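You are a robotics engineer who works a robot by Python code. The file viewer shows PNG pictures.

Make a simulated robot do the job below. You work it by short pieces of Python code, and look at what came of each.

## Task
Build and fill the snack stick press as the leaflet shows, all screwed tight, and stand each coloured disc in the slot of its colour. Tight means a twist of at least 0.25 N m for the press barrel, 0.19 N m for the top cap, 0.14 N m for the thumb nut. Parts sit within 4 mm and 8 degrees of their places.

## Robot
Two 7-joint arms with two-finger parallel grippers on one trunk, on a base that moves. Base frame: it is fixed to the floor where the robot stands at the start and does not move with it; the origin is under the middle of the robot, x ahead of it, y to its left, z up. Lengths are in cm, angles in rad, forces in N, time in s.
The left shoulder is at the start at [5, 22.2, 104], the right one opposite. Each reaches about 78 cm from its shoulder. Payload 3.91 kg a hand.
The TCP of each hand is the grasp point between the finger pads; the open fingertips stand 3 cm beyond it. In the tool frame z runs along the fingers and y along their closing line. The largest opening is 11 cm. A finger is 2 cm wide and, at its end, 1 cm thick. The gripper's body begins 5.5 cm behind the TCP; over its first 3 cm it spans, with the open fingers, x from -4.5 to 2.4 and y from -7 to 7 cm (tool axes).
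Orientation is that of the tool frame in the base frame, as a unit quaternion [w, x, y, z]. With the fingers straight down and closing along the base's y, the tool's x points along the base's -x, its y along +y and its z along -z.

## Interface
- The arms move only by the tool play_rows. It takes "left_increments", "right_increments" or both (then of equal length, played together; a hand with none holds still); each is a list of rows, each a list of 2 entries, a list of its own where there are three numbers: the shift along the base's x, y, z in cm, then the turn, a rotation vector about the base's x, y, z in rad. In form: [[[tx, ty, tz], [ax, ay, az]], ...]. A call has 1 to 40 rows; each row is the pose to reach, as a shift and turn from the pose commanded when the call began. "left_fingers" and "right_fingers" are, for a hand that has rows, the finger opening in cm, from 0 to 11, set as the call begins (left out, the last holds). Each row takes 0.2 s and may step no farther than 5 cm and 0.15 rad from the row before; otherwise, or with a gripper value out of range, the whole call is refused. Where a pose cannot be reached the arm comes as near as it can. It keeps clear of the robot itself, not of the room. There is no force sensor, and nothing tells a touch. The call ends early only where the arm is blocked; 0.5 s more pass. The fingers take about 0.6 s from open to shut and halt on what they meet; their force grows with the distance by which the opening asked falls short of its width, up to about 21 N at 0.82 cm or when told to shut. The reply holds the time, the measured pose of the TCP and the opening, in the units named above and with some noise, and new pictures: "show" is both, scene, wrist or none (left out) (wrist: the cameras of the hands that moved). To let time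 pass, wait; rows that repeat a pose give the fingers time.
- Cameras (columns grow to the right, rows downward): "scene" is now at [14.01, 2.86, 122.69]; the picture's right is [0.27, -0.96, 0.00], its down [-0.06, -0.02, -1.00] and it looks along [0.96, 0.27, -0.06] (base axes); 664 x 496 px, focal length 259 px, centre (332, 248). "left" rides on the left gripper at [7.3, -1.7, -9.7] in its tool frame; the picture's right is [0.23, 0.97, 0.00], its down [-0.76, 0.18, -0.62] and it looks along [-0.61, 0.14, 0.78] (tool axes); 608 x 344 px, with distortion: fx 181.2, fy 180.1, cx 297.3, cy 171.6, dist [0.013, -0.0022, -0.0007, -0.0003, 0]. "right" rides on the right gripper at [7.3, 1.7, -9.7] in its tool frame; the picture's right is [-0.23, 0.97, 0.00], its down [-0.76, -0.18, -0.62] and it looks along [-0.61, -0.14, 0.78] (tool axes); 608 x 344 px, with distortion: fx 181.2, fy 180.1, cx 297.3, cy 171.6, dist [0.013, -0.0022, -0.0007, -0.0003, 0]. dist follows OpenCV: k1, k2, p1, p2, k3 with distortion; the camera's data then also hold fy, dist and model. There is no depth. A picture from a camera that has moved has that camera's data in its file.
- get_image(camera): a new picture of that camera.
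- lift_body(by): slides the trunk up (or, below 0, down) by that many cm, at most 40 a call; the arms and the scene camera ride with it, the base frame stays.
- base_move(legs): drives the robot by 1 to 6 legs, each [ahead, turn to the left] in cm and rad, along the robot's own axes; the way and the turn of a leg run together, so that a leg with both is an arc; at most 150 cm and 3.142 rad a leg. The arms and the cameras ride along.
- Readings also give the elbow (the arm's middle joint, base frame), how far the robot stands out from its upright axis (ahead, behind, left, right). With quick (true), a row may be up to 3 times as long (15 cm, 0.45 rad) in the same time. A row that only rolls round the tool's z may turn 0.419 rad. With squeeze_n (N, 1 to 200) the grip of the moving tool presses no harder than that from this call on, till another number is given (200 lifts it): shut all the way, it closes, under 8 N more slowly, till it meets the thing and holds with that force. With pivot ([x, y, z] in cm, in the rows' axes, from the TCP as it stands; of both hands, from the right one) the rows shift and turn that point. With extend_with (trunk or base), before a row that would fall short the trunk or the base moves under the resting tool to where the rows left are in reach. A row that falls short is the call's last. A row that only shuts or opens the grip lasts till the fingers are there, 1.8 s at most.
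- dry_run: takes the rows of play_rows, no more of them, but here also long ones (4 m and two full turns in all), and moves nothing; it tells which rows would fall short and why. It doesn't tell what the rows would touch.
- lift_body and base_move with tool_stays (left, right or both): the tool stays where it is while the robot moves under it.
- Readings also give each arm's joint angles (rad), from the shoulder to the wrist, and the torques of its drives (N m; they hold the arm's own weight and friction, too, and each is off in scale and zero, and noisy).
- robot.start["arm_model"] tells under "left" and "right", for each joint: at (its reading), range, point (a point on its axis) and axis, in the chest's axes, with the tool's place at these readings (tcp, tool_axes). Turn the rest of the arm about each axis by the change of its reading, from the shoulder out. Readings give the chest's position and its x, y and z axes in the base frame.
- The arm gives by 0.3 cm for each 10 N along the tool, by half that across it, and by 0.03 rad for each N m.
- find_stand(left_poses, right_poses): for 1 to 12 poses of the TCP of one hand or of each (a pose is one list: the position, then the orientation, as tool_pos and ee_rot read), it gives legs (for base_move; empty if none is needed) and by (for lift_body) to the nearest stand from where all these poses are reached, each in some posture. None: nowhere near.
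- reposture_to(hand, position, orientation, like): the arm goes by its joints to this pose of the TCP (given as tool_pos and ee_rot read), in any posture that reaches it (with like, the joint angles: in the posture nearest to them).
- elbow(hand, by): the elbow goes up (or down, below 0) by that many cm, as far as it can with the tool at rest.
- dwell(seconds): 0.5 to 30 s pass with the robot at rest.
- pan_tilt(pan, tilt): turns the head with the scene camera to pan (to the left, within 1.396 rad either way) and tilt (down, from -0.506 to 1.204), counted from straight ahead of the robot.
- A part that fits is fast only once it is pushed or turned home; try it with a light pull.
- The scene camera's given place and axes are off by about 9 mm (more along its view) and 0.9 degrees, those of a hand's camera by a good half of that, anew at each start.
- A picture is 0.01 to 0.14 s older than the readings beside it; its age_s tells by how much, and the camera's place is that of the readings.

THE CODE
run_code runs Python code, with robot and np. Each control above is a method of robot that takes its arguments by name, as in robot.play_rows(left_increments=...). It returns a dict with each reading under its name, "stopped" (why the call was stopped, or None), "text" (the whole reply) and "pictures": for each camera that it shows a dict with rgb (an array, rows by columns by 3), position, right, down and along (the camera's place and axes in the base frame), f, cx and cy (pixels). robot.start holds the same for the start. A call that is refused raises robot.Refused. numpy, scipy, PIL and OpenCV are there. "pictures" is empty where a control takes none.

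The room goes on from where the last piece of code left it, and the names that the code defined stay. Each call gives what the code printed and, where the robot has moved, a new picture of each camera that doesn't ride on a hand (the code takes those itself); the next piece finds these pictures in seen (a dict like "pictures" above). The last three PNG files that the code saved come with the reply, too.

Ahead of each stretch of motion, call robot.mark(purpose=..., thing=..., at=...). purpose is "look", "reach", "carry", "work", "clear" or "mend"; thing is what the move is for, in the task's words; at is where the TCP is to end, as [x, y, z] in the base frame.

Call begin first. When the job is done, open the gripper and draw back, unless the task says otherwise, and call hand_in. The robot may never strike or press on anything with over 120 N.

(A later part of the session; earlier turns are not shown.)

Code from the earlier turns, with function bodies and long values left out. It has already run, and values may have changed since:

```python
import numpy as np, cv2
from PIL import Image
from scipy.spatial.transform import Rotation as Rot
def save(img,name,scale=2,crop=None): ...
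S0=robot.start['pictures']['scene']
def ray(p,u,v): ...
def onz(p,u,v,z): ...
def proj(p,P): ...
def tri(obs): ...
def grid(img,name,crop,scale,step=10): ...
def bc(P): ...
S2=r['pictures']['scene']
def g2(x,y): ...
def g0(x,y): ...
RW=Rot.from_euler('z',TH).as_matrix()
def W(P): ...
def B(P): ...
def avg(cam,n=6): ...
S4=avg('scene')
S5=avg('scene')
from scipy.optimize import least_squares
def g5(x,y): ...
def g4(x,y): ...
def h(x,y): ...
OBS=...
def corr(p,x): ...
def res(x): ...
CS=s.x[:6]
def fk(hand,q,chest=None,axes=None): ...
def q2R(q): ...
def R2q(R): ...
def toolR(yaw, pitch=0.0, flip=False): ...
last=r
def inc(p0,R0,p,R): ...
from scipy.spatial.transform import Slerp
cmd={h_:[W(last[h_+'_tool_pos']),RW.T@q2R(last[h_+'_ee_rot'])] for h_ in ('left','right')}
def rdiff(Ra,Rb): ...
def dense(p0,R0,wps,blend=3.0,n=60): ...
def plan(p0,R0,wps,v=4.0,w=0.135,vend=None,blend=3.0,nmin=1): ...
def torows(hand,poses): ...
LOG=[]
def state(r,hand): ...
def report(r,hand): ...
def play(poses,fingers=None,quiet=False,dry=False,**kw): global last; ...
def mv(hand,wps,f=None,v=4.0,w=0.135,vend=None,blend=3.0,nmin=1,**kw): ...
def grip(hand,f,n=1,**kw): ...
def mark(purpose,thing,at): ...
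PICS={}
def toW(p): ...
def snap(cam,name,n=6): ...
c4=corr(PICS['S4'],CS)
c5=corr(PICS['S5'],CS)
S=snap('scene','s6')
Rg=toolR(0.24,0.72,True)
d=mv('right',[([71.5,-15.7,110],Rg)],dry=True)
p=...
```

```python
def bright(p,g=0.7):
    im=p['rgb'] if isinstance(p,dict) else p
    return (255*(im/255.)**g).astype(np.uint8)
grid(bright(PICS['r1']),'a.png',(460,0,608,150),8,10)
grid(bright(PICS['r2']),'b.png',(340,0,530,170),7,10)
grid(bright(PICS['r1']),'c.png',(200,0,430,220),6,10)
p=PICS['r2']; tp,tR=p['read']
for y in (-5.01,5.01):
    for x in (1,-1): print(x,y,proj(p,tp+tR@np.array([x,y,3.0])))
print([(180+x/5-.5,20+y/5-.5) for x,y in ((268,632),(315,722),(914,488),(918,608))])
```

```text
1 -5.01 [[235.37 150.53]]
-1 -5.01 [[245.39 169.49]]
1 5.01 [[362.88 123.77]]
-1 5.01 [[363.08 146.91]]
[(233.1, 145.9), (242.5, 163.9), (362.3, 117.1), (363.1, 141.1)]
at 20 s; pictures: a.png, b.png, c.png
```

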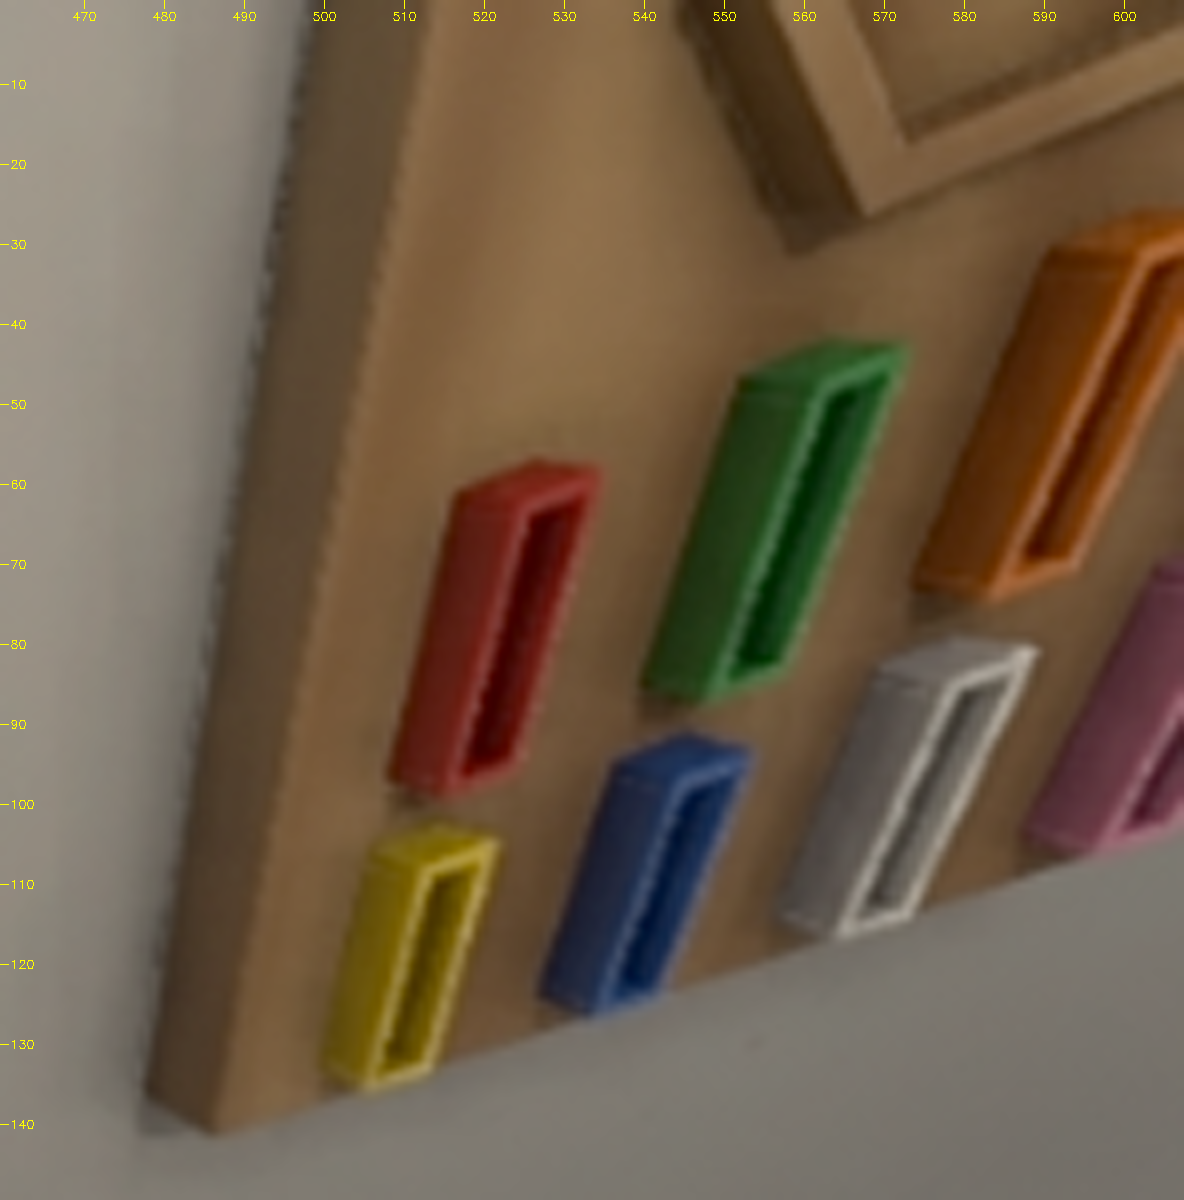

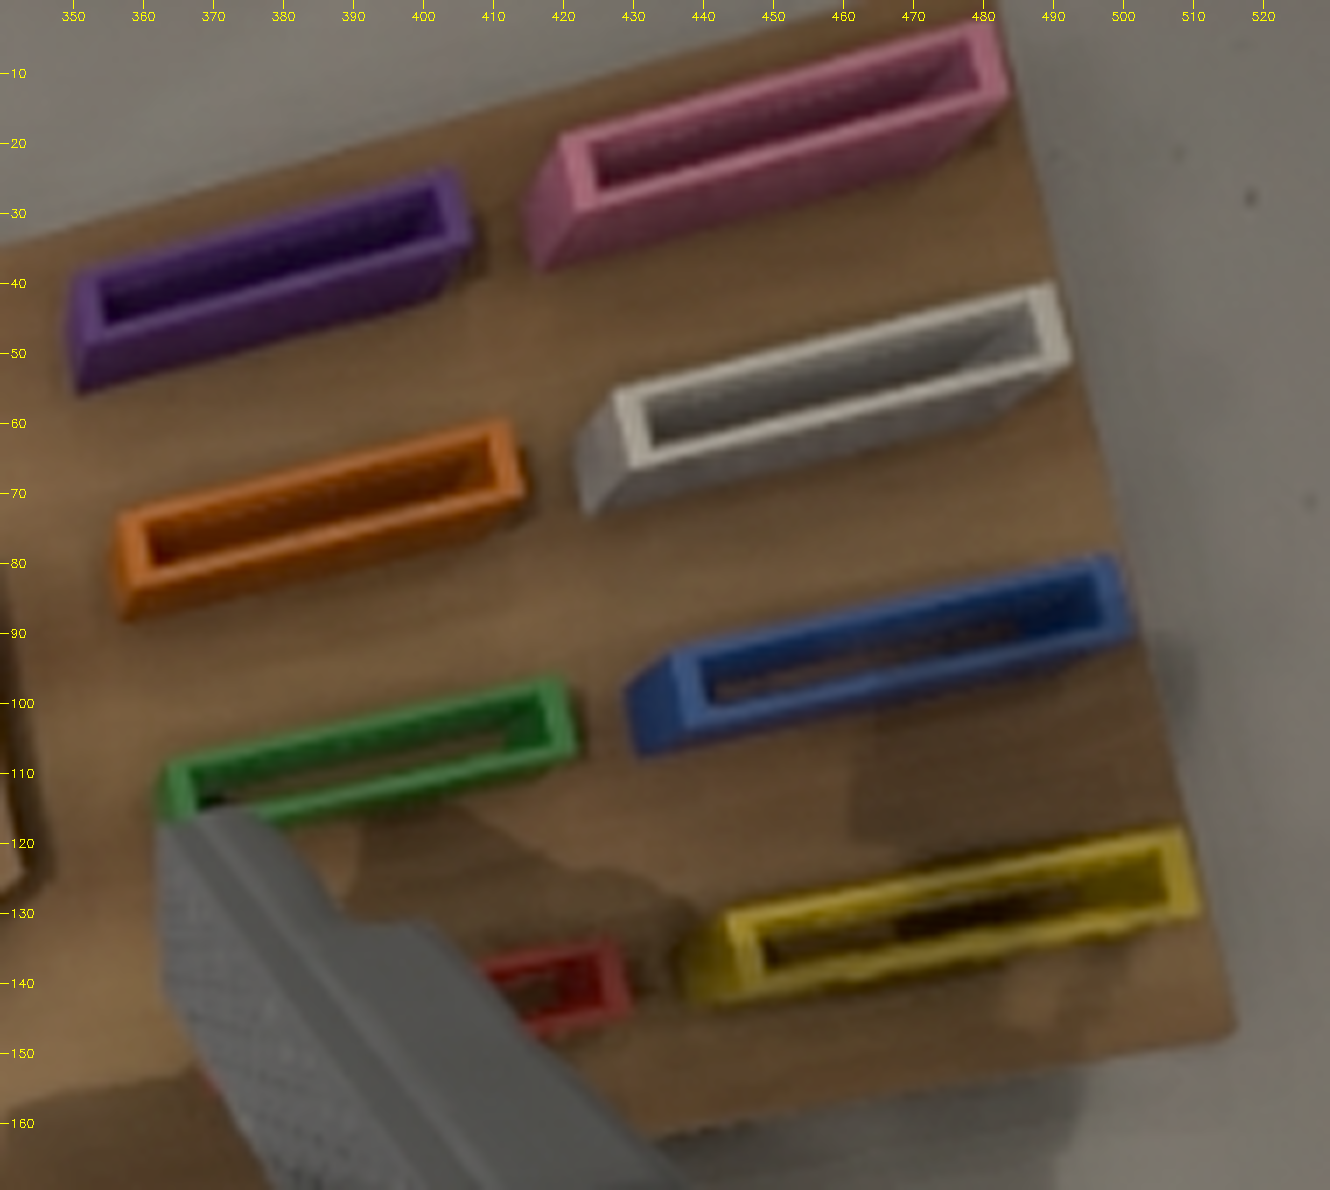

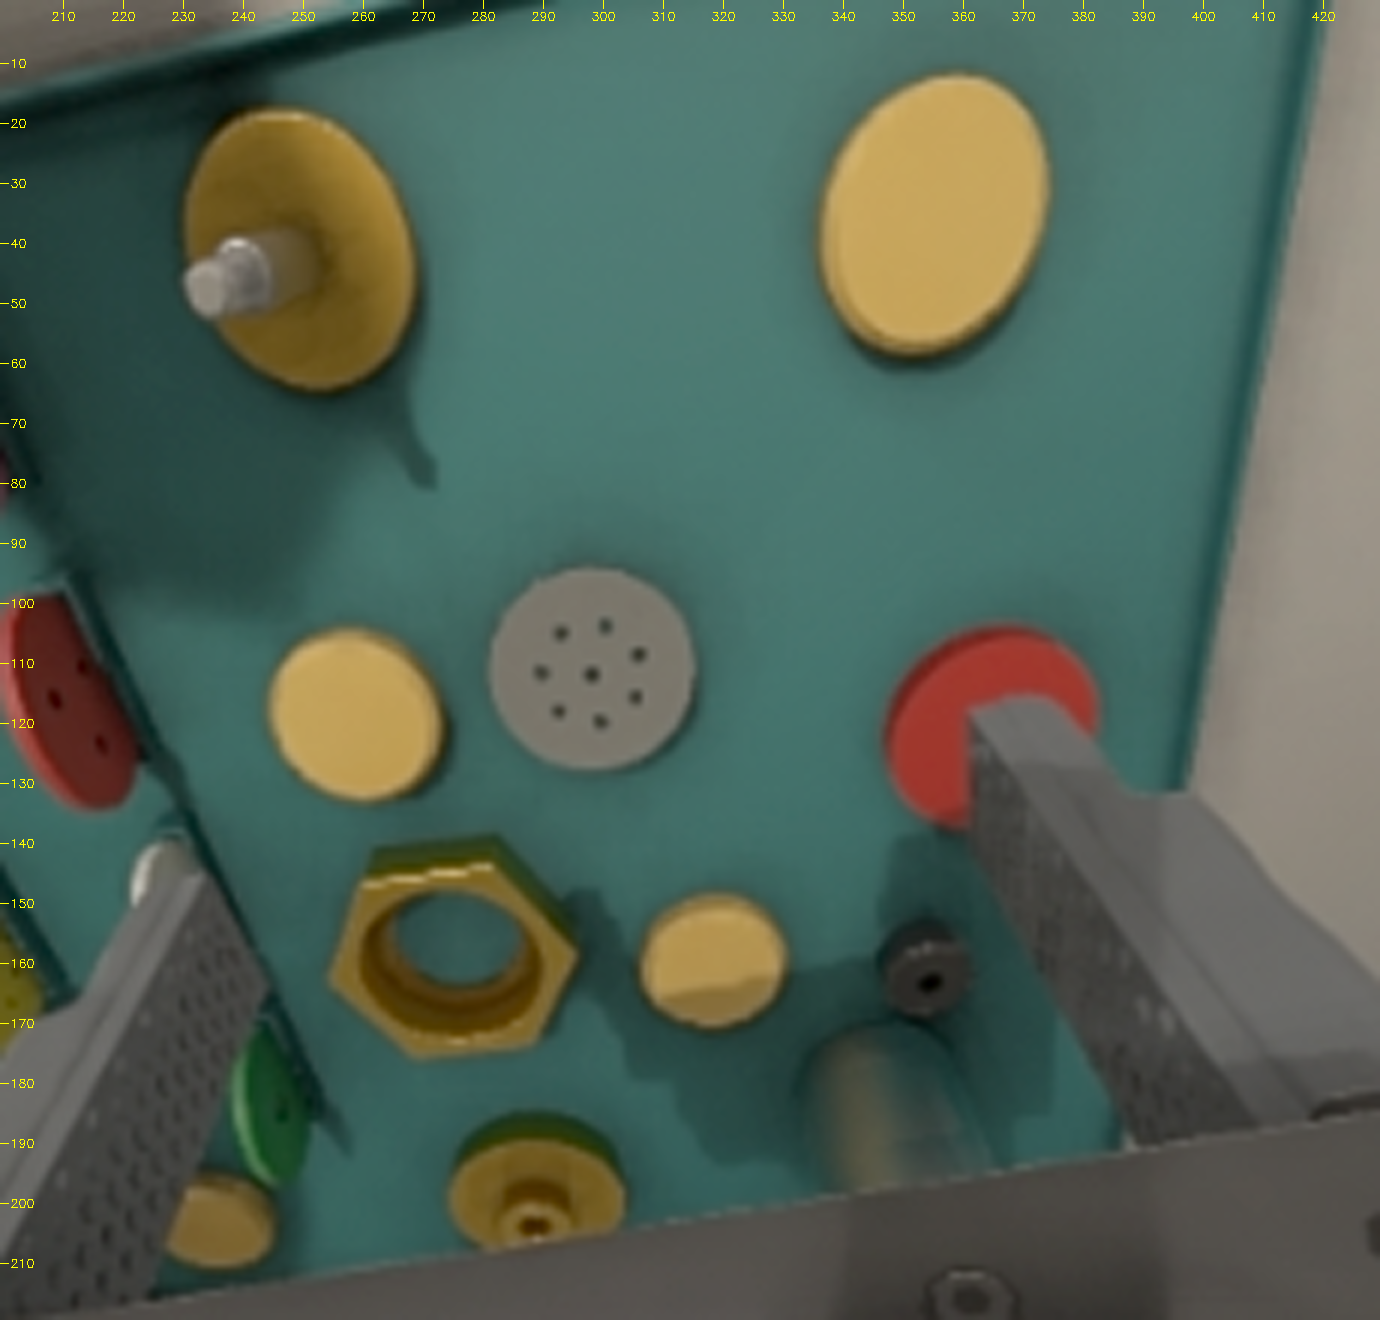

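```python
def G(x0,y0,s): return lambda x,y:(x0+x/s-.5,y0+y/s-.5)
ga=G(460,0,8); gb=G(340,0,7); gc=G(200,0,6); gh=G(180,20,5); gs=G(250,0,5)
nm={id(S0):'S0',id(S2):'S2',id(S4):'S4',id(S5):'S5'}
OB={}
for k,v in OBS.items():
    o=[(nm[id(p)],uv) for p,uv in v if id(p) in nm]
    if len(o)>=2 and k not in('back','corner','trayFR','trayFL'): OB[k]=o
def add(k,pic,uv): OB.setdefault(k,[]).append((pic,uv))
add('boardFRt','r1',ga(216,1137)); add('boardFRb','r1',ga(146,1098)); add('boardFRt','r2',gb(1239,1034))
add('boardFLt','r2',gh(419,850)); add('boardBLt','r2',gh(318,213)); add('leafR','r2',gh(80,589))
s1=dict(yBL=(500,840),yFR=(365,1092),yBR=(434,1075),yFL=(421,863),bBL=(753,748),bBR=(661,1000),bFR=(590,1018),bFL=(668,775),wBL=(1038,648),wBR=(912,917),wFR=(836,940),wFL=(944,679),gBL=(912,345),gBR=(787,680),gFR=(707,705),rBR=(520,773),rFR=(446,797),oBR=(1076,571),oFR=(990,600))
s2=dict(yBL=(720,912),yBR=(1184,824),yFR=(1202,913),yFL=(737,998),bBL=(668,653),bBR=(1115,551),bFR=(1135,637),bFL=(685,733),wBL=(612,389),wBR=(1053,280),wFR=(1073,362),wFL=(629,468),pBL=(559,135),pBR=(993,16),pFR=(1011,97),pFL=(576,210),gBL=(163,761),gBR=(566,674),gFR=(581,755),rBR=(619,938),rFR=(634,1014),oBL=(118,514),oBR=(510,417),oFR=(526,497),oFL=(128,591),vBL=(75,273),vBR=(457,166),vFR=(474,243),vFL=(85,346))
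for k,uv in s1.items(): add('sl_'+k,'r1',ga(*uv))
for k,uv in s2.items(): add('sl_'+k,'r2',gb(*uv))
for k,uv in dict(FR=(818,523),F=(632,681),FL=(421,604),BL=(386,390),B=(556,249),BR=(773,294)).items(): add('hx_'+k,'r2',gh(*uv))
add('hx_FR','r1',ga(866,216)); add('hx_FR','S5',g5(291,180)); add('hx_FR','S4',g4(266,146)); add('hxb_FR','r1',ga(797,256))
add('rod','r1',gc(206,289)); add('die','r1',gc(592,675)); add('nut','r1',gc(930,983)); add('cap','r1',gc(535,1226))
add('dough1','r1',gc(936,210)); add('dough2','r1',gc(714,965)); add('dough3','r1',gc(354,717))
TOOLPTS=[('r2',(1,-5.01,3),gh(268,632)),('r2',(-1,-5.01,3),gh(315,722)),('r2',(1,5.01,3),gh(914,488)),('r2',(-1,5.01,3),gh(918,608)),
 ('r1',(1,-4.9,3),gc(205,873)),('r1',(-1,-4.9,3),gc(272,992)),('r1',(1,4.9,3),gc(968,712)),('r1',(-1,4.9,3),gc(970,850))]
PICS['s6']['read']=PICS['r1']['read']
TOOLPTS+=[('s6',(1,4.9,3),gs(427,785)),('s6',(-1,4.9,3),gs(492,778)),('s6',(1,-5.9,3),gs(622,959)),('s6',(-1,-5.9,3),gs(694,947))]
def zgroup(k):
    if k.startswith('sl_'): return 0
    if k.startswith('hx_'): return 1
    if k.startswith('board') and k.endswith('t') or k.startswith('hxb'): return 2
    if k.startswith('board'): return 3
    if k.startswith('dough'): return 4
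    return None
def BA():
    names=list(OB); Z0=[102.5,102.2,101.3,99.5,100.9]
    X0=np.array([tri([(PICS[p],*uv) for p,uv in OB[n]])[0] if zgroup(n) is None else onz(PICS[OB[n][-1][0]],*OB[n][-1][1],Z0[zgroup(n)]) for n in names])
    def cams(x): return {k:corr(p,x[:6] if p['cam']=='scene' else x[6:12]) for k,p in PICS.items()}
    def res(x):
        C=cams(x); out=[x[:3]/[.6,.6,1.2],x[3:6]/0.01,x[6:9]/[.35,.35,.6],x[9:12]/0.006]
        for i,n in enumerate(names):
            X=x[17+3*i:20+3*i]
            if zgroup(n) is not None: out.append([(X[2]-x[12+zgroup(n)])/0.02])
            for p,uv in OB[n]: out.append((proj(C[p],X)[0]-uv)/(1.5 if p in('S0','S2') else .7))
        for p,t,uv in TOOLPTS:
            tp,tR=PICS[p]['read']; out.append((proj(C[p],tp+tR@np.array(t,float))[0]-uv)/.7)
        return np.concatenate(out)
    s=least_squares(res,np.r_[np.zeros(12),Z0,X0.ravel()],loss='soft_l1')
    x=s.x; C=cams(x); cov=np.linalg.inv(s.jac.T@s.jac); sd=np.sqrt(np.diag(cov))
    print('scene',x[:3],np.degrees(x[3:6]),'right',x[6:9],np.degrees(x[9:12]),'sd',sd[6:9],np.degrees(sd[9:12]),'\nZ',x[12:17],sd[12:17],'rms',np.sqrt(np.mean(s.fun**2)))
    for p,t,uv in TOOLPTS:
        tp,tR=PICS[p]['read']; print(p,t,proj(C[p],tp+tR@np.array(t,float))[0]-uv)
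    return x,{n:x[17+3*i:20+3*i] for i,n in enumerate(names)},C
x,PT,C=BA()
for n,X in PT.items():
    if not n.startswith('sl_'): print(n,X,[ (p,np.round(proj(C[p],X)[0]-uv,1).tolist()) for p,uv in OB[n]])
```

```text
scene [-0.04  0.43  2.2 ] [-0.31  0.07  0.21] right [-0.01  0.25  0.06] [-0.14 -0.03 -0.16] sd [0.08 0.08 0.11] [0.2  0.14 0.11] 
Z [102.32 102.06 101.17  99.54 100.59] [0.17 0.21 0.14 0.37 0.14] rms 0.7204406530187647
r2 (1, -5.01, 3) [2.27 0.78]
r2 (-1, -5.01, 3) [2.91 2.1 ]
r2 (1, 5.01, 3) [1.35 2.64]
r2 (-1, 5.01, 3) [0.61 2.23]
r1 (1, -4.9, 3) [-1.19 -1.71]
r1 (-1, -4.9, 3) [-2.11 -1.91]
r1 (1, 4.9, 3) [-3.26 -1.38]
r1 (-1, 4.9, 3) [-3.09 -0.58]
s6 (1, 4.9, 3) [1.15 0.9 ]
s6 (-1, 4.9, 3) [0.63 0.1 ]
s6 (1, -5.9, 3) [-0.66  0.66]
s6 (-1, -5.9, 3) [-0.25 -0.32]
boardFLb [ 68.53 -10.47  99.54] [('S2', [-0.0, -0.0]), ('S0', [0.1, 0.4]), ('S5', [0.3, -0.1]), ('S4', [-0.3, 0.1])]
boardFLt [ 68.87 -10.39 101.17] [('S2', [-0.4, 0.1]), ('S0', [-0.2, 0.2]), ('S5', [-1.0, 0.1]), ('S4', [-0.2, -0.5]), ('r2', [0.6, 0.2])]
boardFRb [ 74.68 -35.33  99.54] [('S2', [0.3, -0.1]), ('S0', [0.3, -0.2]), ('S5', [-0.0, -0.4]), ('S4', [-0.7, 0.3]), ('r1', [-0.1, 0.3])]
boardFRt [ 75.08 -35.53 101.17] [('S2', [0.8, 0.0]), ('S0', [0.5, 0.2]), ('S5', [0.1, -0.2]), ('S4', [0.3, -0.3]), ('r1', [0.0, 0.2]), ('r2', [-0.3, -0.0])]
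boardBLt [ 84.34  -6.57 101.17] [('S2', [0.6, -0.3]), ('S0', [-0.1, 0.6]), ('S5', [-0.8, -0.4]), ('S4', [0.1, 0.2]), ('r2', [0.2, 0.1])]
trayBL [60.05 -9.25 99.94] [('S2', [0.4, -0.2]), ('S0', [0.1, 0.3]), ('S5', [-0.3, 0.1]), ('S4', [0.2, -0.1])]
cloth [55.62 29.86 98.82] [('S2', [0.4, 0.3]), ('S0', [0.0, 0.8]), ('S5', [-0.4, -0.1]), ('S4', [0.6, 0.1])]
leafR [75.18  0.71 99.18] [('S2', [1.0, 0.8]), ('S0', [0.0, 0.9]), ('S5', [0.6, 0.1]), ('S4', [0.0, 0.1]), ('r2', [-0.4, -0.1])]
leafTR [ 90.33   0.41 125.31] [('S2', [-0.4, 0.0]), ('S0', [0.3, 0.7]), ('S5', [-0.1, -0.1]), ('S4', [0.2, 0.1])]
leafTL [ 90.83  42.13 125.39] [('S0', [0.5, 0.6]), ('S4', [-0.1, -0.0]), ('S2', [-0.1, 0.0])]
rod [ 38.   -12.27 108.18] [('S2', [0.9, -0.2]), ('S0', [0.9, 0.5]), ('S5', [0.1, -0.4]), ('S4', [0.4, 0.4]), ('r1', [0.0, -0.6])]
red [ 53.37 -27.11 100.71] [('S2', [0.4, -0.1]), ('S5', [-0.1, -0.0]), ('S4', [0.0, 0.1])]
nut [ 51.35 -35.04 101.7 ] [('S2', [0.6, -0.4]), ('S5', [0.1, -0.0]), ('S4', [-0.1, -0.0]), ('r1', [-0.0, -0.1])]
die [ 42.52 -22.86 100.81] [('S2', [0.4, -0.2]), ('S5', [0.2, -0.1]), ('S4', [0.1, 0.0]), ('r1', [0.0, -0.4])]
barrel [ 49.11 -40.78 109.2 ] [('S2', [-0.4, 0.3]), ('S0', [-0.2, 0.1]), ('S5', [0.3, -0.1]), ('S4', [-0.1, -0.0])]
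cap [ 35.89 -43.43 102.4 ] [('S2', [0.4, 0.3]), ('S0', [0.3, 0.0]), ('S5', [-0.2, 0.1]), ('S4', [0.0, -0.1]), ('r1', [-0.1, 0.2])]
dough1 [ 51.98 -14.5  100.59] [('S2', [0.3, 0.7]), ('S0', [0.1, 1.1]), ('S5', [-0.7, 0.0]), ('S4', [-0.3, -0.1]), ('r1', [-0.1, 0.5])]
dough2 [ 44.43 -33.71 100.59] [('S2', [0.4, 1.1]), ('S5', [-0.0, -0.1]), ('S4', [-0.2, -0.1]), ('r1', [-0.2, 0.3])]
dough3 [ 35.44 -22.83 100.59] [('S5', [-0.2, -0.1]), ('S4', [-0.0, -0.2]), ('r1', [-0.4, 0.3])]
dough4 [ 22.09 -42.58 100.59] [('S2', [0.4, 1.0]), ('S0', [0.2, 1.1]), ('S5', [-0.1, -0.0])]
hx_FR [ 76.74 -18.98 102.06] [('r2', [0.1, -0.2]), ('r1', [-0.5, -0.5]), ('S5', [-0.2, -0.7]), ('S4', [0.4, -0.5])]
hx_F [ 73.09 -15.2  102.06] [('r2', [0.0, -0.0])]
hx_FL [ 74.61 -10.24 102.06] [('r2', [-0.0, -0.0])]
hx_BL [ 79.57  -9.01 102.06] [('r2', [0.0, -0.0])]
hx_B [ 82.81 -12.79 102.06] [('r2', [0.0, -0.0])]
hx_BR [ 81.72 -17.68 102.06] [('r2', [0.0, -0.0])]
hxb_FR [ 77.12 -19.63 101.17] [('r1', [-0.0, -0.0])]
at 20 s; pictures: none, as the robot has not moved
```

```python
np.set_printoptions(precision=3,suppress=True,linewidth=150)
for k in ('r1','r2'):
    p=PICS[k]
    for nm_ in ('read','cmd'):
        tp,tR=p[nm_]; print(k,nm_,(p['position']-tp)@tR, p['right']@tR,p['down']@tR,p['along']@tR)
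ps=[toW(robot.get_image(camera='right')['pictures']['right']) for i in range(12)]
print(np.array([q['position'] for q in ps])); print(np.std([q['along'] for q in ps],0)); print(PICS['r2']['position'])
print(last['text'])
for r_ in LOG: 
    t,Rt,_,_=fk('right',r_['right_joint angles']); print(t+[0,0,r_['chest position'][2]],W(r_['right_tool_pos']),W(r_['chest position']))
```

```text
r1 read [ 7.191  1.866 -9.651] [-0.226  0.974 -0.002] [-0.761 -0.178 -0.624] [-0.608 -0.14   0.782]
r1 cmd [ 7.291  1.92  -9.59 ] [-0.23   0.973 -0.002] [-0.759 -0.18  -0.626] [-0.609 -0.143  0.78 ]
r2 read [ 7.433  1.639 -9.503] [-0.229  0.974  0.001] [-0.761 -0.178 -0.623] [-0.607 -0.143  0.782]
r2 cmd [ 7.248  1.541 -9.538] [-0.225  0.974  0.   ] [-0.763 -0.176 -0.622] [-0.606 -0.14   0.783]
[[ 71.05  -17.397 121.95 ]
 [ 71.05  -17.397 121.95 ]
 [ 71.05  -17.397 121.95 ]
 [ 71.05  -17.397 121.95 ]
 [ 71.05  -17.397 121.95 ]
 [ 71.05  -17.397 121.95 ]
 [ 71.05  -17.397 121.95 ]
 [ 71.05  -17.397 121.95 ]
 [ 71.05  -17.397 121.95 ]
 [ 71.05  -17.397 121.95 ]
 [ 71.05  -17.397 121.95 ]
 [ 71.05  -17.397 121.95 ]]
[0. 0. 0.]
[ 71.05  -17.397 121.95 ]
time_s: 20.5
left_tool_pos: [63.98, 48.88, 142.62]
left_ee_rot: [0.0, -0.193, 0.981, -0.001]
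left_gripper_width: 10.99
left_joint angles: [-0.086, 2.517, 0.929, 1.557, -0.48, 2.012, -2.354]
left_joint torques: [4.51, 2.52, 2.47, -4.05, 0.07, 0.05, 0.02]
left_elbow: [40.1, 57.82, 147.93]
right_tool_pos: [119.2, 31.43, 109.9]
right_ee_rot: [-0.108, 0.889, 0.291, 0.336]
right_gripper_width: 10.02
right_joint angles: [1.854, 0.309, -2.199, 0.911, -1.248, 0.642, 0.344]
right_joint torques: [16.34, 0.31, 3.59, -3.6, -0.2, -0.69, -0.02]
right_elbow: [88.95, 4.23, 129.93]
right joints allow a turn about the tool's z of: [2.793, -3.316]
trunk travel left (down, up): [-47.2, 1.1]
robot x, y, heading: [47.29, 18.9, 0.389]
stands out: [75.4, 29.3, 45.8, 37.0]
chest position: [47.2, 19.24, 122.85]
chest axes: [[0.9254, 0.379, 0.0], [-0.379, 0.9254, -0.0001], [0.0, 0.0, 1.0]]
head pan, tilt: [-0.379, 0.723]
[ 42.988 -19.264 120.925] [ 43.019 -18.919 120.96 ] [ -0.044   0.288 122.92 ]
[ 71.443 -16.02  109.979] [ 71.344 -15.679 109.9  ] [  0.1     0.348 122.85 ]
at 20 s; pictures: none, as the robot has not moved
```

```python
def mountR(sg):
    al=np.array([-0.607,-0.141*sg,0.782]); al/=np.linalg.norm(al); rt=np.array([-0.141*sg,0.607,0]); rt/=np.linalg.norm(rt)
    return np.stack([rt,np.cross(al,rt),al],1)
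MN={'right':(np.array([7.3,1.7,-9.7]),mountR(1)),'left':(np.array([7.3,-1.7,-9.7]),mountR(-1))}
CAL={'right':np.zeros(6),'left':np.zeros(6),'scene':x[:6].copy()}
def toolpose(p):
    m,Rm=MN[p['cam']]; Rc=np.stack([p['right'],p['down'],p['along']],1)
    Ri=Rot.from_matrix(Rc@Rm.T); Rs=Rot.from_matrix(np.array([Ri.as_matrix(),p['read'][1],p['cmd'][1]])).mean([1,1,.5]).as_matrix()
    return (p['position']-Rs@m+p['read'][0])/2,Rs
def camat(p,pose,cal=None):
    m,Rm=MN[p['cam']]; cal=CAL[p['cam']] if cal is None else cal
    q=dict(p); tp,tR=pose; q['position']=tp+tR@(m+Rm@cal[:3]); q['right'],q['down'],q['along']=(tR@Rm@Rot.from_rotvec(cal[3:]).as_matrix()).T
    q['tool']=pose; return q
def cam(name,frame='est'):
    p=PICS[name] if isinstance(name,str) else name
    if p['cam']=='scene': return corr(p,CAL['scene'])
    if frame=='tool': return camat(p,(np.zeros(3),np.eye(3)))
    return camat(p,p.get('fit') or toolpose(p) if frame=='est' else tuple(p['cmd']))
def BA(verbose=True):
    names=list(OB); Z0=[102.5,102.2,101.3,99.5,100.9]
    used=sorted({p for v in OB.values() for p,_ in v}); nP=len(used)
    T0={k:toolpose(PICS[k]) for k in used if PICS[k]['cam']!='scene'}
    X0=np.array([tri([(cam(p),*uv) for p,uv in OB[n]])[0] if len(OB[n])>1 else onz(cam(OB[n][-1][0]),*OB[n][-1][1],Z0[zgroup(n)]) for n in names])
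    o=17+6*nP
    def cams(x):
        C={}
        for j,k in enumerate(used):
            d=x[17+6*j:23+6*j]; p=PICS[k]
            if p['cam']=='scene': C[k]=corr(corr(p,d),x[:6])
            else: C[k]=camat(p,(T0[k][0]+d[:3],Rot.from_rotvec(d[3:]).as_matrix()@T0[k][1]),x[6:12])
        return C
    def res(x):
        C=cams(x); out=[x[:3]/[.6,.6,1.2],x[3:6]/0.01,x[6:9]/[.35,.35,.6],x[9:12]/0.006]
        for j,k in enumerate(used): out.append(x[17+6*j:23+6*j]/(([.3]*3+[.004]*3) if k in('S0','S2') else ([.08]*3+[.002]*3)))
        for i,n in enumerate(names):
            X=x[o+3*i:o+3+3*i]
            if zgroup(n) is not None: out.append([(X[2]-x[12+zgroup(n)])/0.02])
            for p,uv in OB[n]: out.append((proj(C[p],X)[0]-uv)/(1. if p in('S0','S2') else .5))
        for p,t,uv in TOOLPTS:
            c=C['S5'] if p=='s6' else C[p]; tp,tR=C['r1' if p=='s6' else p]['tool']; out.append((proj(c,tp+tR@np.array(t,float))[0]-uv)/.6)
        return np.concatenate(out)
    s=least_squares(res,np.r_[CAL['scene'],CAL['right'],Z0,np.zeros(6*nP),X0.ravel()],loss='soft_l1')
    x=s.x; C=cams(x); sd=np.sqrt(np.diag(np.linalg.inv(s.jac.T@s.jac)))
    print('scene',x[:3],np.degrees(x[3:6]),'right',x[6:9],np.degrees(x[9:12]),'sd',sd[6:9],np.degrees(sd[9:12]),'\nZ',x[12:17],sd[12:17],'rms',np.sqrt(np.mean(s.fun**2)))
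    for j,k in enumerate(used): print(k,x[17+6*j:23+6*j])
    for p,t,uv in TOOLPTS:
        c=C['S5'] if p=='s6' else C[p]; tp,tR=C['r1' if p=='s6' else p]['tool']; print(p,t,proj(c,tp+tR@np.array(t,float))[0]-uv)
    CAL['scene']=x[:6].copy(); CAL['right']=x[6:12].copy()
    for k in T0: PICS[k]['fit']=C[k]['tool']
    return x,{n:x[o+3*i:o+3+3*i] for i,n in enumerate(names)},C
x,PT,C=BA()
for n,X in PT.items():
    if not n.startswith('sl_'): print(n,X)
print(PICS['r2']['fit'][0],cmd['right'][0])
```

```text
scene [-0.031  0.378  2.415] [-0.377  0.135  0.271] right [0.025 0.108 0.289] [-0.336 -0.103  0.074] sd [0.052 0.062 0.055] [0.222 0.174 0.145] 
Z [102.202 101.924 101.07   99.47  100.659] [0.157 0.172 0.14  0.289 0.144] rms 0.45222366582375073
S0 [-0.025  0.064  0.091 -0.001  0.    -0.001]
S2 [0.    0.016 0.041 0.    0.    0.   ]
S4 [0.035 0.021 0.03  0.    0.    0.   ]
S5 [-0.033 -0.021 -0.036  0.    -0.     0.   ]
r1 [-0.014  0.052  0.027 -0.    -0.     0.002]
r2 [-0.007 -0.055 -0.023  0.001  0.     0.   ]
r2 (1, -5.01, 3) [-0.238 -0.808]
r2 (-1, -5.01, 3) [0.757 0.779]
r2 (1, 5.01, 3) [0.045 0.27 ]
r2 (-1, 5.01, 3) [-0.567  0.266]
r1 (1, -4.9, 3) [ 0.48 -0.18]
r1 (-1, -4.9, 3) [-0.384 -0.385]
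r1 (1, 4.9, 3) [-0.071 -0.454]
r1 (-1, 4.9, 3) [-0.079  0.484]
s6 (1, 4.9, 3) [0.746 0.368]
s6 (-1, 4.9, 3) [ 0.267 -0.468]
s6 (1, -5.9, 3) [-0.652  0.279]
s6 (-1, -5.9, 3) [-0.204 -0.758]
boardFLb [ 68.545 -10.57   99.47 ]
boardFLt [ 68.865 -10.514 101.071]
boardFRb [ 74.515 -35.324  99.47 ]
boardFRt [ 74.935 -35.509 101.07 ]
boardBLt [ 84.233  -6.771 101.07 ]
trayBL [60.288 -9.363 99.738]
cloth [55.716 29.693 98.815]
leafR [75.155  0.526 99.11 ]
leafTR [ 90.063   0.234 125.204]
leafTL [ 91.086  41.913 125.201]
rod [ 37.999 -12.258 108.216]
red [ 53.482 -27.199 100.572]
nut [ 51.194 -34.889 101.771]
die [ 42.448 -22.773 100.905]
barrel [ 49.273 -40.941 109.015]
cap [ 35.873 -43.278 102.408]
dough1 [ 51.848 -14.506 100.661]
dough2 [ 44.343 -33.576 100.659]
dough3 [ 35.446 -22.758 100.656]
dough4 [ 22.139 -42.426 100.659]
hx_FR [ 76.653 -19.065 101.924]
hx_F [ 73.045 -15.316 101.924]
hx_FL [ 74.568 -10.377 101.924]
hx_BL [ 79.501  -9.183 101.924]
hx_B [ 82.709 -12.956 101.924]
hx_BR [ 81.61  -17.813 101.924]
hxb_FR [ 76.939 -19.664 101.07 ]
[ 71.438 -15.668 109.848] [ 71.5 -15.7 110. ]
at 20 s; pictures: none, as the robot has not moved
```

```python
HX=np.mean([PT['hx_'+k] for k in ('FR','F','FL','BL','B','BR')],0); yb=0.2385
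def Rz(a): return Rot.from_euler('z',a).as_matrix()
def tob(P): return (P-HX)@Rz(yb)
for c in 'rgovybwp':
    print(c,[ (k[4:],tob(X)[:2].round(2).tolist()) for k,X in PT.items() if k.startswith('sl_'+c)])
print([tob(PT[k]) for k in ('boardFLt','boardFRt','boardBLt')],HX)
th=0.92; Rg=toolR(yb,th,True)
def hexgrasp(hx,yaw):
    R=toolR(yaw,th,True); corner=np.array([hx[0],hx[1],101.07+0.1+0.13])+Rz(yaw)@np.array([0.08,0,0])
    return corner-R@np.array([-1,0,3.]),R
pg,Rg=hexgrasp(HX,yb); print(pg)
pf,Rf=hexgrasp([38,14.5],0.24)
path=[(pg+[-0.5,-0.1,2.2],Rg,1.5),(pg,Rg,0),(pg+[-1,0,4.5],Rg),(pg+[-15,1,4.5],Rg,8),(pf+[3,-1,4.5],Rf),(pf,Rf)]
mv('right',path,dry=True)
mv('right',path+[(pf+[-1,-1,10],toolR(0.24,0.5,True)),([38,14.5,128],toolR(-2.5))],v=5,w=.15,dry=True)
```

```text
r [('BR', [-5.23, -12.17]), ('FR', [-6.32, -12.14])]
g [('BL', [-1.43, -6.75]), ('BR', [-1.4, -12.21]), ('FR', [-2.56, -12.17])]
o [('BR', [2.42, -12.18]), ('FR', [1.26, -12.15]), ('BL', [2.45, -6.71]), ('FL', [1.27, -6.65])]
v [('BL', [6.24, -6.75]), ('BR', [6.23, -12.15]), ('FR', [5.05, -12.17]), ('FL', [5.1, -6.7])]
y [('BL', [-5.18, -13.49]), ('FR', [-6.36, -18.96]), ('BR', [-5.17, -19.01]), ('FL', [-6.4, -13.45])]
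b [('BL', [-1.45, -13.52]), ('BR', [-1.41, -18.96]), ('FR', [-2.58, -18.94]), ('FL', [-2.63, -13.51])]
w [('BL', [2.43, -13.53]), ('BR', [2.43, -18.96]), ('FR', [1.27, -18.96]), ('FL', [1.23, -13.53])]
p [('BL', [6.26, -13.52]), ('BR', [6.2, -18.97]), ('FR', [5.04, -18.97]), ('FL', [5.12, -13.54])]
[array([-8.039,  5.664, -0.853]), array([ -8.046, -20.058,  -0.855]), array([ 7.778,  5.67 , -0.854])] [ 78.014 -14.118 101.924]
[ 76.361 -14.52  103.913]
dry 19 rows: every row is in reach
dry 22 rows: every row is in reach
at 20 s; pictures: scene
```

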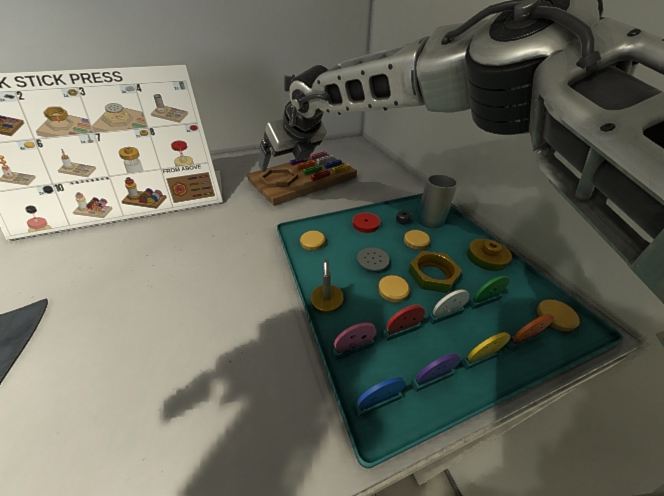

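```python
mark('reach','stand of the press',pg)
mv('right',[(pg+[-0.4,-0.1,2.2],Rg,1.5),(pg,Rg)],v=2.5,vend=.2)
p=snap('right','r3'); c=cam('r3')
def draw(im,crop,scale,uv,col=(0,255,0),closed=False,dots=False):
    q=((np.array(uv)-crop[:2]+.5)*scale-.5)
    if dots:
        for a_ in q: cv2.circle(im,(int(round(a_[0]*16)),int(round(a_[1]*16))),24,col,-1,cv2.LINE_AA,4)
    else: cv2.polylines(im,[np.round(q*16).astype(np.int32)],closed,col,1,cv2.LINE_AA,4)
def show(pic,name,crop,scale,curves=(),dots=(),g=0.7,c=None,step=10):
    c=c or cam(pic); im=grid(bright(PICS[pic],g),None,crop,scale,step)
    cols=[(0,255,0),(255,0,255),(0,255,255),(255,128,0),(255,255,255),(255,0,0)]
    for i,P in enumerate(curves): draw(im,np.array(crop),scale,proj(c,P),cols[i%6],True)
    for P in dots: draw(im,np.array(crop),scale,proj(c,P),(255,0,0),dots=True)
    if name: Image.fromarray(im).save(name)
    return im
show('r3','a.png',(150,40,480,230),4.4,[[PT['hx_'+k] for k in ('FR','F','FL','BL','B','BR')]],[[X for k,X in PT.items() if k.startswith('sl_')]])
print(c['tool'][0]+c['tool'][1]@[-1,0,3])
```

```text
right t=22.2 pos [ 76.331 -14.374 103.89 ] err [-0.03   0.147 -0.023] rerr(mrad) [-3.  4.  7.] grip 10.02 elbow [ 34.612 -25.427 122.49 ] 
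   q [1.59, 0.173, -2.126, 0.574, -1.269, 0.391, 0.222] tau [16.7, -0.15, 2.51, -3.43, -0.16, -0.81, 0.02] chest z 122.85 
[ 78.068 -13.94  101.318]
at 22 s; pictures: scene, a.png
```

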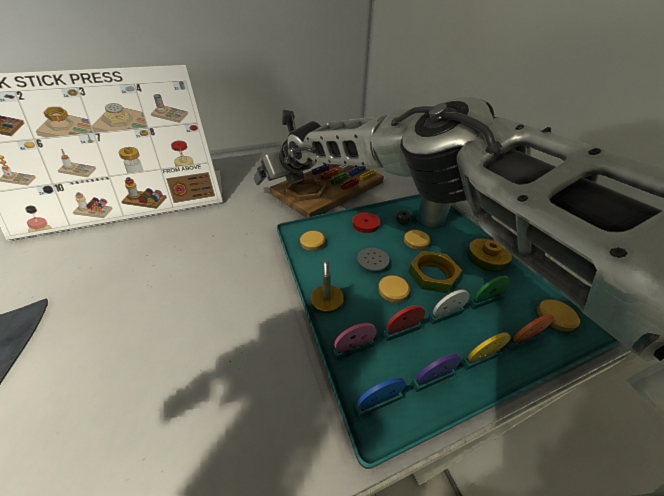

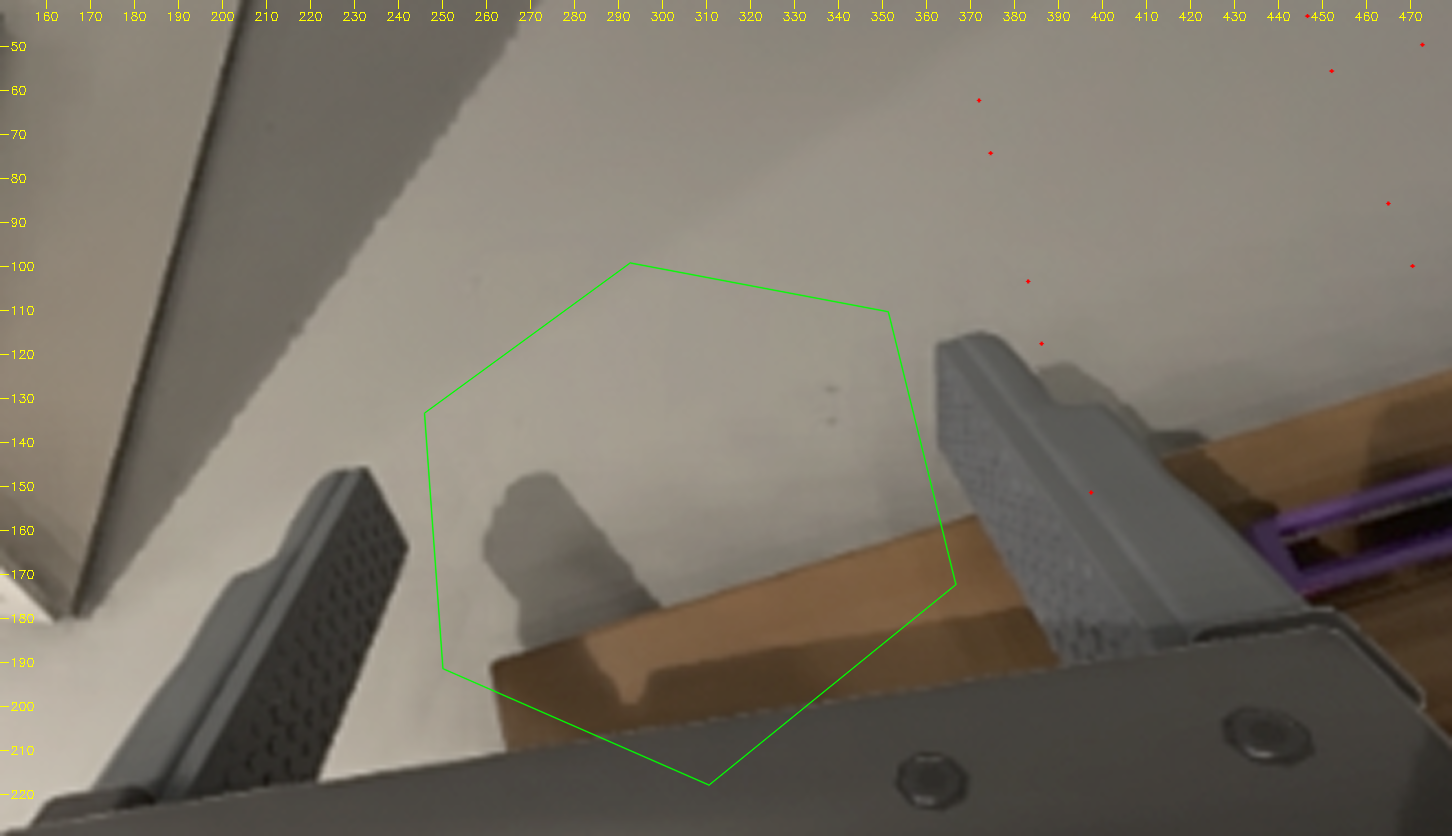

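```python
S=snap('scene','s7')
show('s7','a.png',(240,130,440,250),7,[[PT['hx_'+k] for k in ('FR','F','FL','BL','B','BR')],[PT['boardBLt'],PT['boardFLt'],PT['boardFRt']]])
show('r3','b.png',(0,0,608,344),2.4,step=20)
print(last['text'])
print(np.abs(seen['scene']['rgb'].astype(int)-S['rgb']).mean())
```

```text
time_s: 22.2
left_tool_pos: [63.98, 48.87, 142.62]
left_ee_rot: [0.0, -0.193, 0.981, -0.001]
left_gripper_width: 10.99
left_joint angles: [-0.086, 2.517, 0.929, 1.557, -0.48, 2.012, -2.354]
left_joint torques: [4.54, 3.03, 2.47, -4.03, 0.07, 0.04, 0.02]
left_elbow: [40.1, 57.82, 147.93]
right_tool_pos: [123.32, 34.53, 103.89]
right_ee_rot: [-0.137, 0.852, 0.28, 0.42]
right_gripper_width: 10.02
right_joint angles: [1.59, 0.173, -2.126, 0.574, -1.269, 0.391, 0.222]
right_joint torques: [16.7, -0.15, 2.51, -3.43, -0.16, -0.81, 0.02]
right_elbow: [88.91, 8.48, 122.49]
right joints allow a turn about the tool's z of: [2.967, -3.142]
trunk travel left (down, up): [-47.2, 1.1]
robot x, y, heading: [47.29, 18.9, 0.389]
stands out: [80.6, 29.3, 45.8, 32.7]
chest position: [47.2, 19.24, 122.85]
chest axes: [[0.9254, 0.379, 0.0], [-0.379, 0.9254, 0.0], [0.0, 0.0, 1.0]]
head pan, tilt: [-0.379, 0.723]
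0.6550810095219588
at 22 s; pictures: a.png, b.png
```

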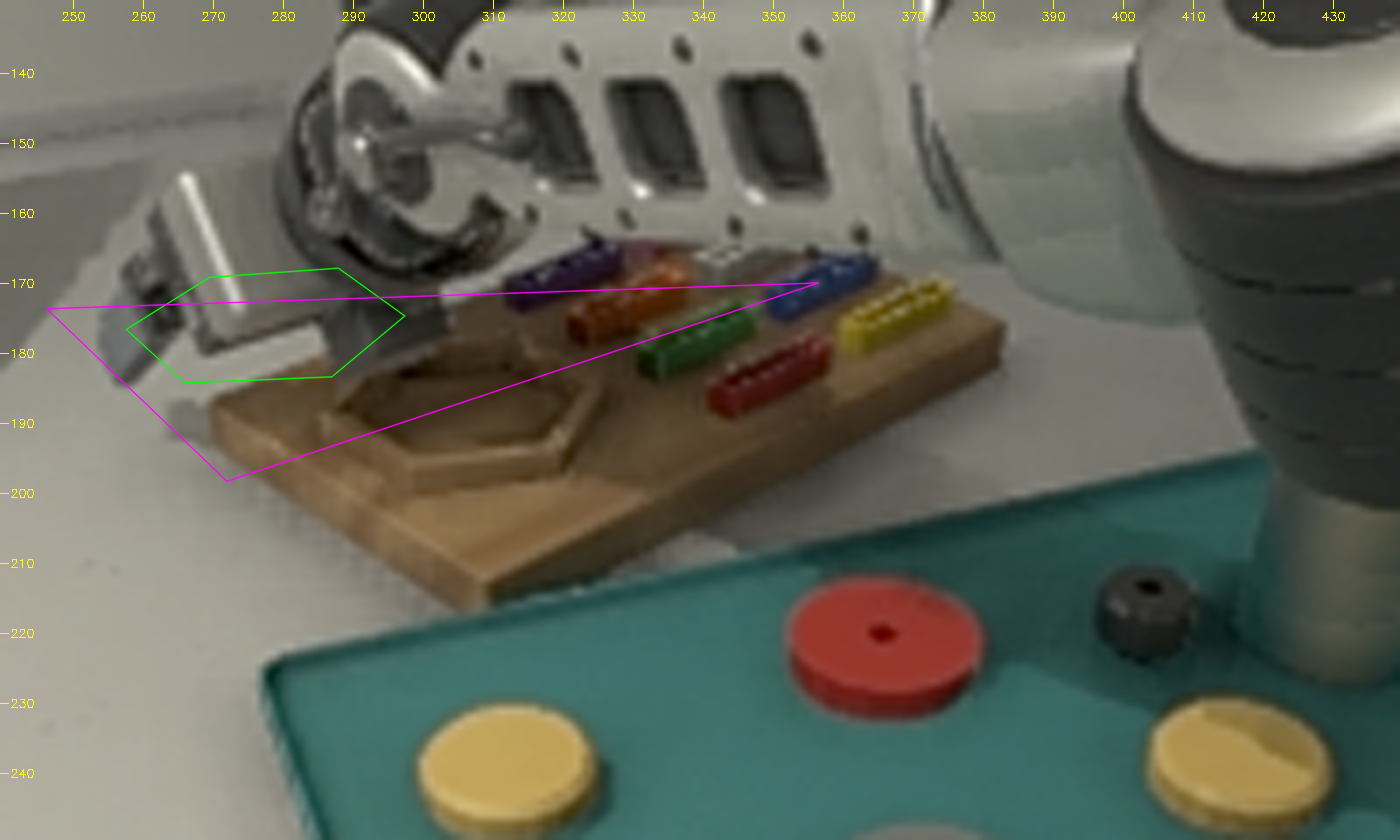

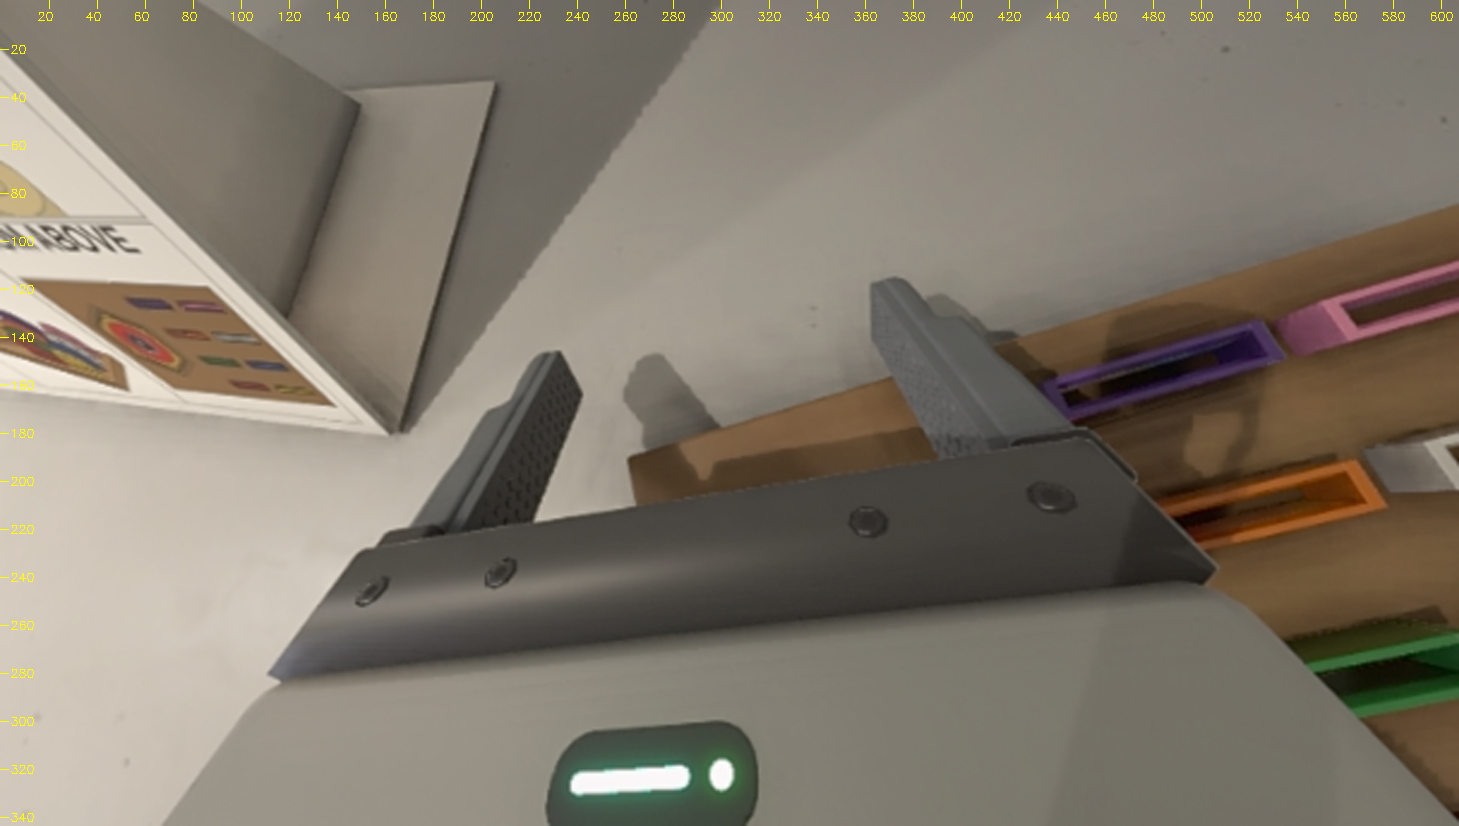

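```python
ZB=101.07; ZH=101.92; ZS=102.2
# board frame: origin hex centre, x = short axis (far), y = long axis (left)
ROWS=dict(r=-5.72,g=-1.905,o=1.905,v=5.72,y=-5.72,b=-1.905,w=1.905,p=5.72); COL={k:(-9.44 if k in 'rgov' else -16.23) for k in ROWS}
def slotc(k,cn):
    return np.array([ROWS[k]+(0.59 if cn[0]=='B' else -0.59),COL[k]+(2.725 if cn[1]=='L' else -2.725),ZS])
BC=dict(FL=np.array([-7.92,5.665,ZB]),FR=np.array([-7.92,-20.06,ZB]),BL=np.array([7.92,5.665,ZB]),BR=np.array([7.92,-20.06,ZB]))
def bw(pose,P): return np.array(P,float)@Rz(pose[2]).T+[pose[0],pose[1],pose[3] if len(pose)>3 else 0]
def hexpts(af,z,a0=0): return np.array([[af/np.sqrt(3)*np.cos(a0+k*np.pi/3),af/np.sqrt(3)*np.sin(a0+k*np.pi/3),z] for k in range(6)])
def boardcurves(pose):
    return [bw(pose,[BC[k] for k in ('FL','FR','BR','BL')]),bw(pose,hexpts(8.91,ZH))]+[bw(pose,[slotc(k,c_) for c_ in ('FL','FR','BR','BL')]) for k in ROWS]
g7=G(240,130,7); g3=G(0,0,2.4)
obs=[('r3',BC['BL'],G(150,40,4.4)(491,662)),('r3',slotc('v','BR'),g3(1262,319)),('r3',slotc('v','FR'),g3(1285,357)),('r3',slotc('o','BR'),g3(1360,459)),('r3',slotc('o','FR'),g3(1387,507)),('r3',slotc('p','BL'),g3(1322,303)),
     ('s7',BC['FL'],g7(485,573)),('s7',BC['FR'],g7(1004,327)),('s7',BC['BL'],g7(210,405))]
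def fitboard(obs,p0):
    s=least_squares(lambda x:np.concatenate([proj(cam(p),bw(x,P))[0]-uv for p,P,uv in obs]),p0); print(s.x,s.fun.round(1)); return s.x
BP=fitboard(obs,[70,-18,0.35]); fitboard(obs,[70,-18,0.35,0]); print(bw(BP,list(BC.values())))
show('r3','a.png',(200,60,608,320),3.6,boardcurves(BP),step=20)
show('s7','b.png',(240,130,440,250),7,boardcurves(BP))
d=np.abs(PICS['s7']['rgb'].astype(int)-PICS['S5']['rgb']).sum(2); save(np.clip(d*2,0,255).astype(np.uint8),'c.png',1.5)
```

```text
[ 69.488 -19.232   0.365] [ 2.3 -0.2 -0.2  0.2  1.6  1.1 -1.9 -0.4  0.5 -0.2 -1.2 -0.1  0.2  0.8  0.6 -0.9 -0.3 -1.1]
[ 69.453 -19.131   0.365   0.119] [ 0.5  0.  -0.2 -0.1  1.6  0.9 -1.6 -0.2  1.   0.2 -1.1 -0.5 -0.2  0.5  0.4 -1.2 -0.8 -1.4]
[[ 60.068 -16.764 101.07 ]
 [ 69.243 -40.798 101.07 ]
 [ 74.866 -11.115 101.07 ]
 [ 84.042 -35.148 101.07 ]]
at 22 s; pictures: a.png, b.png, c.png
```

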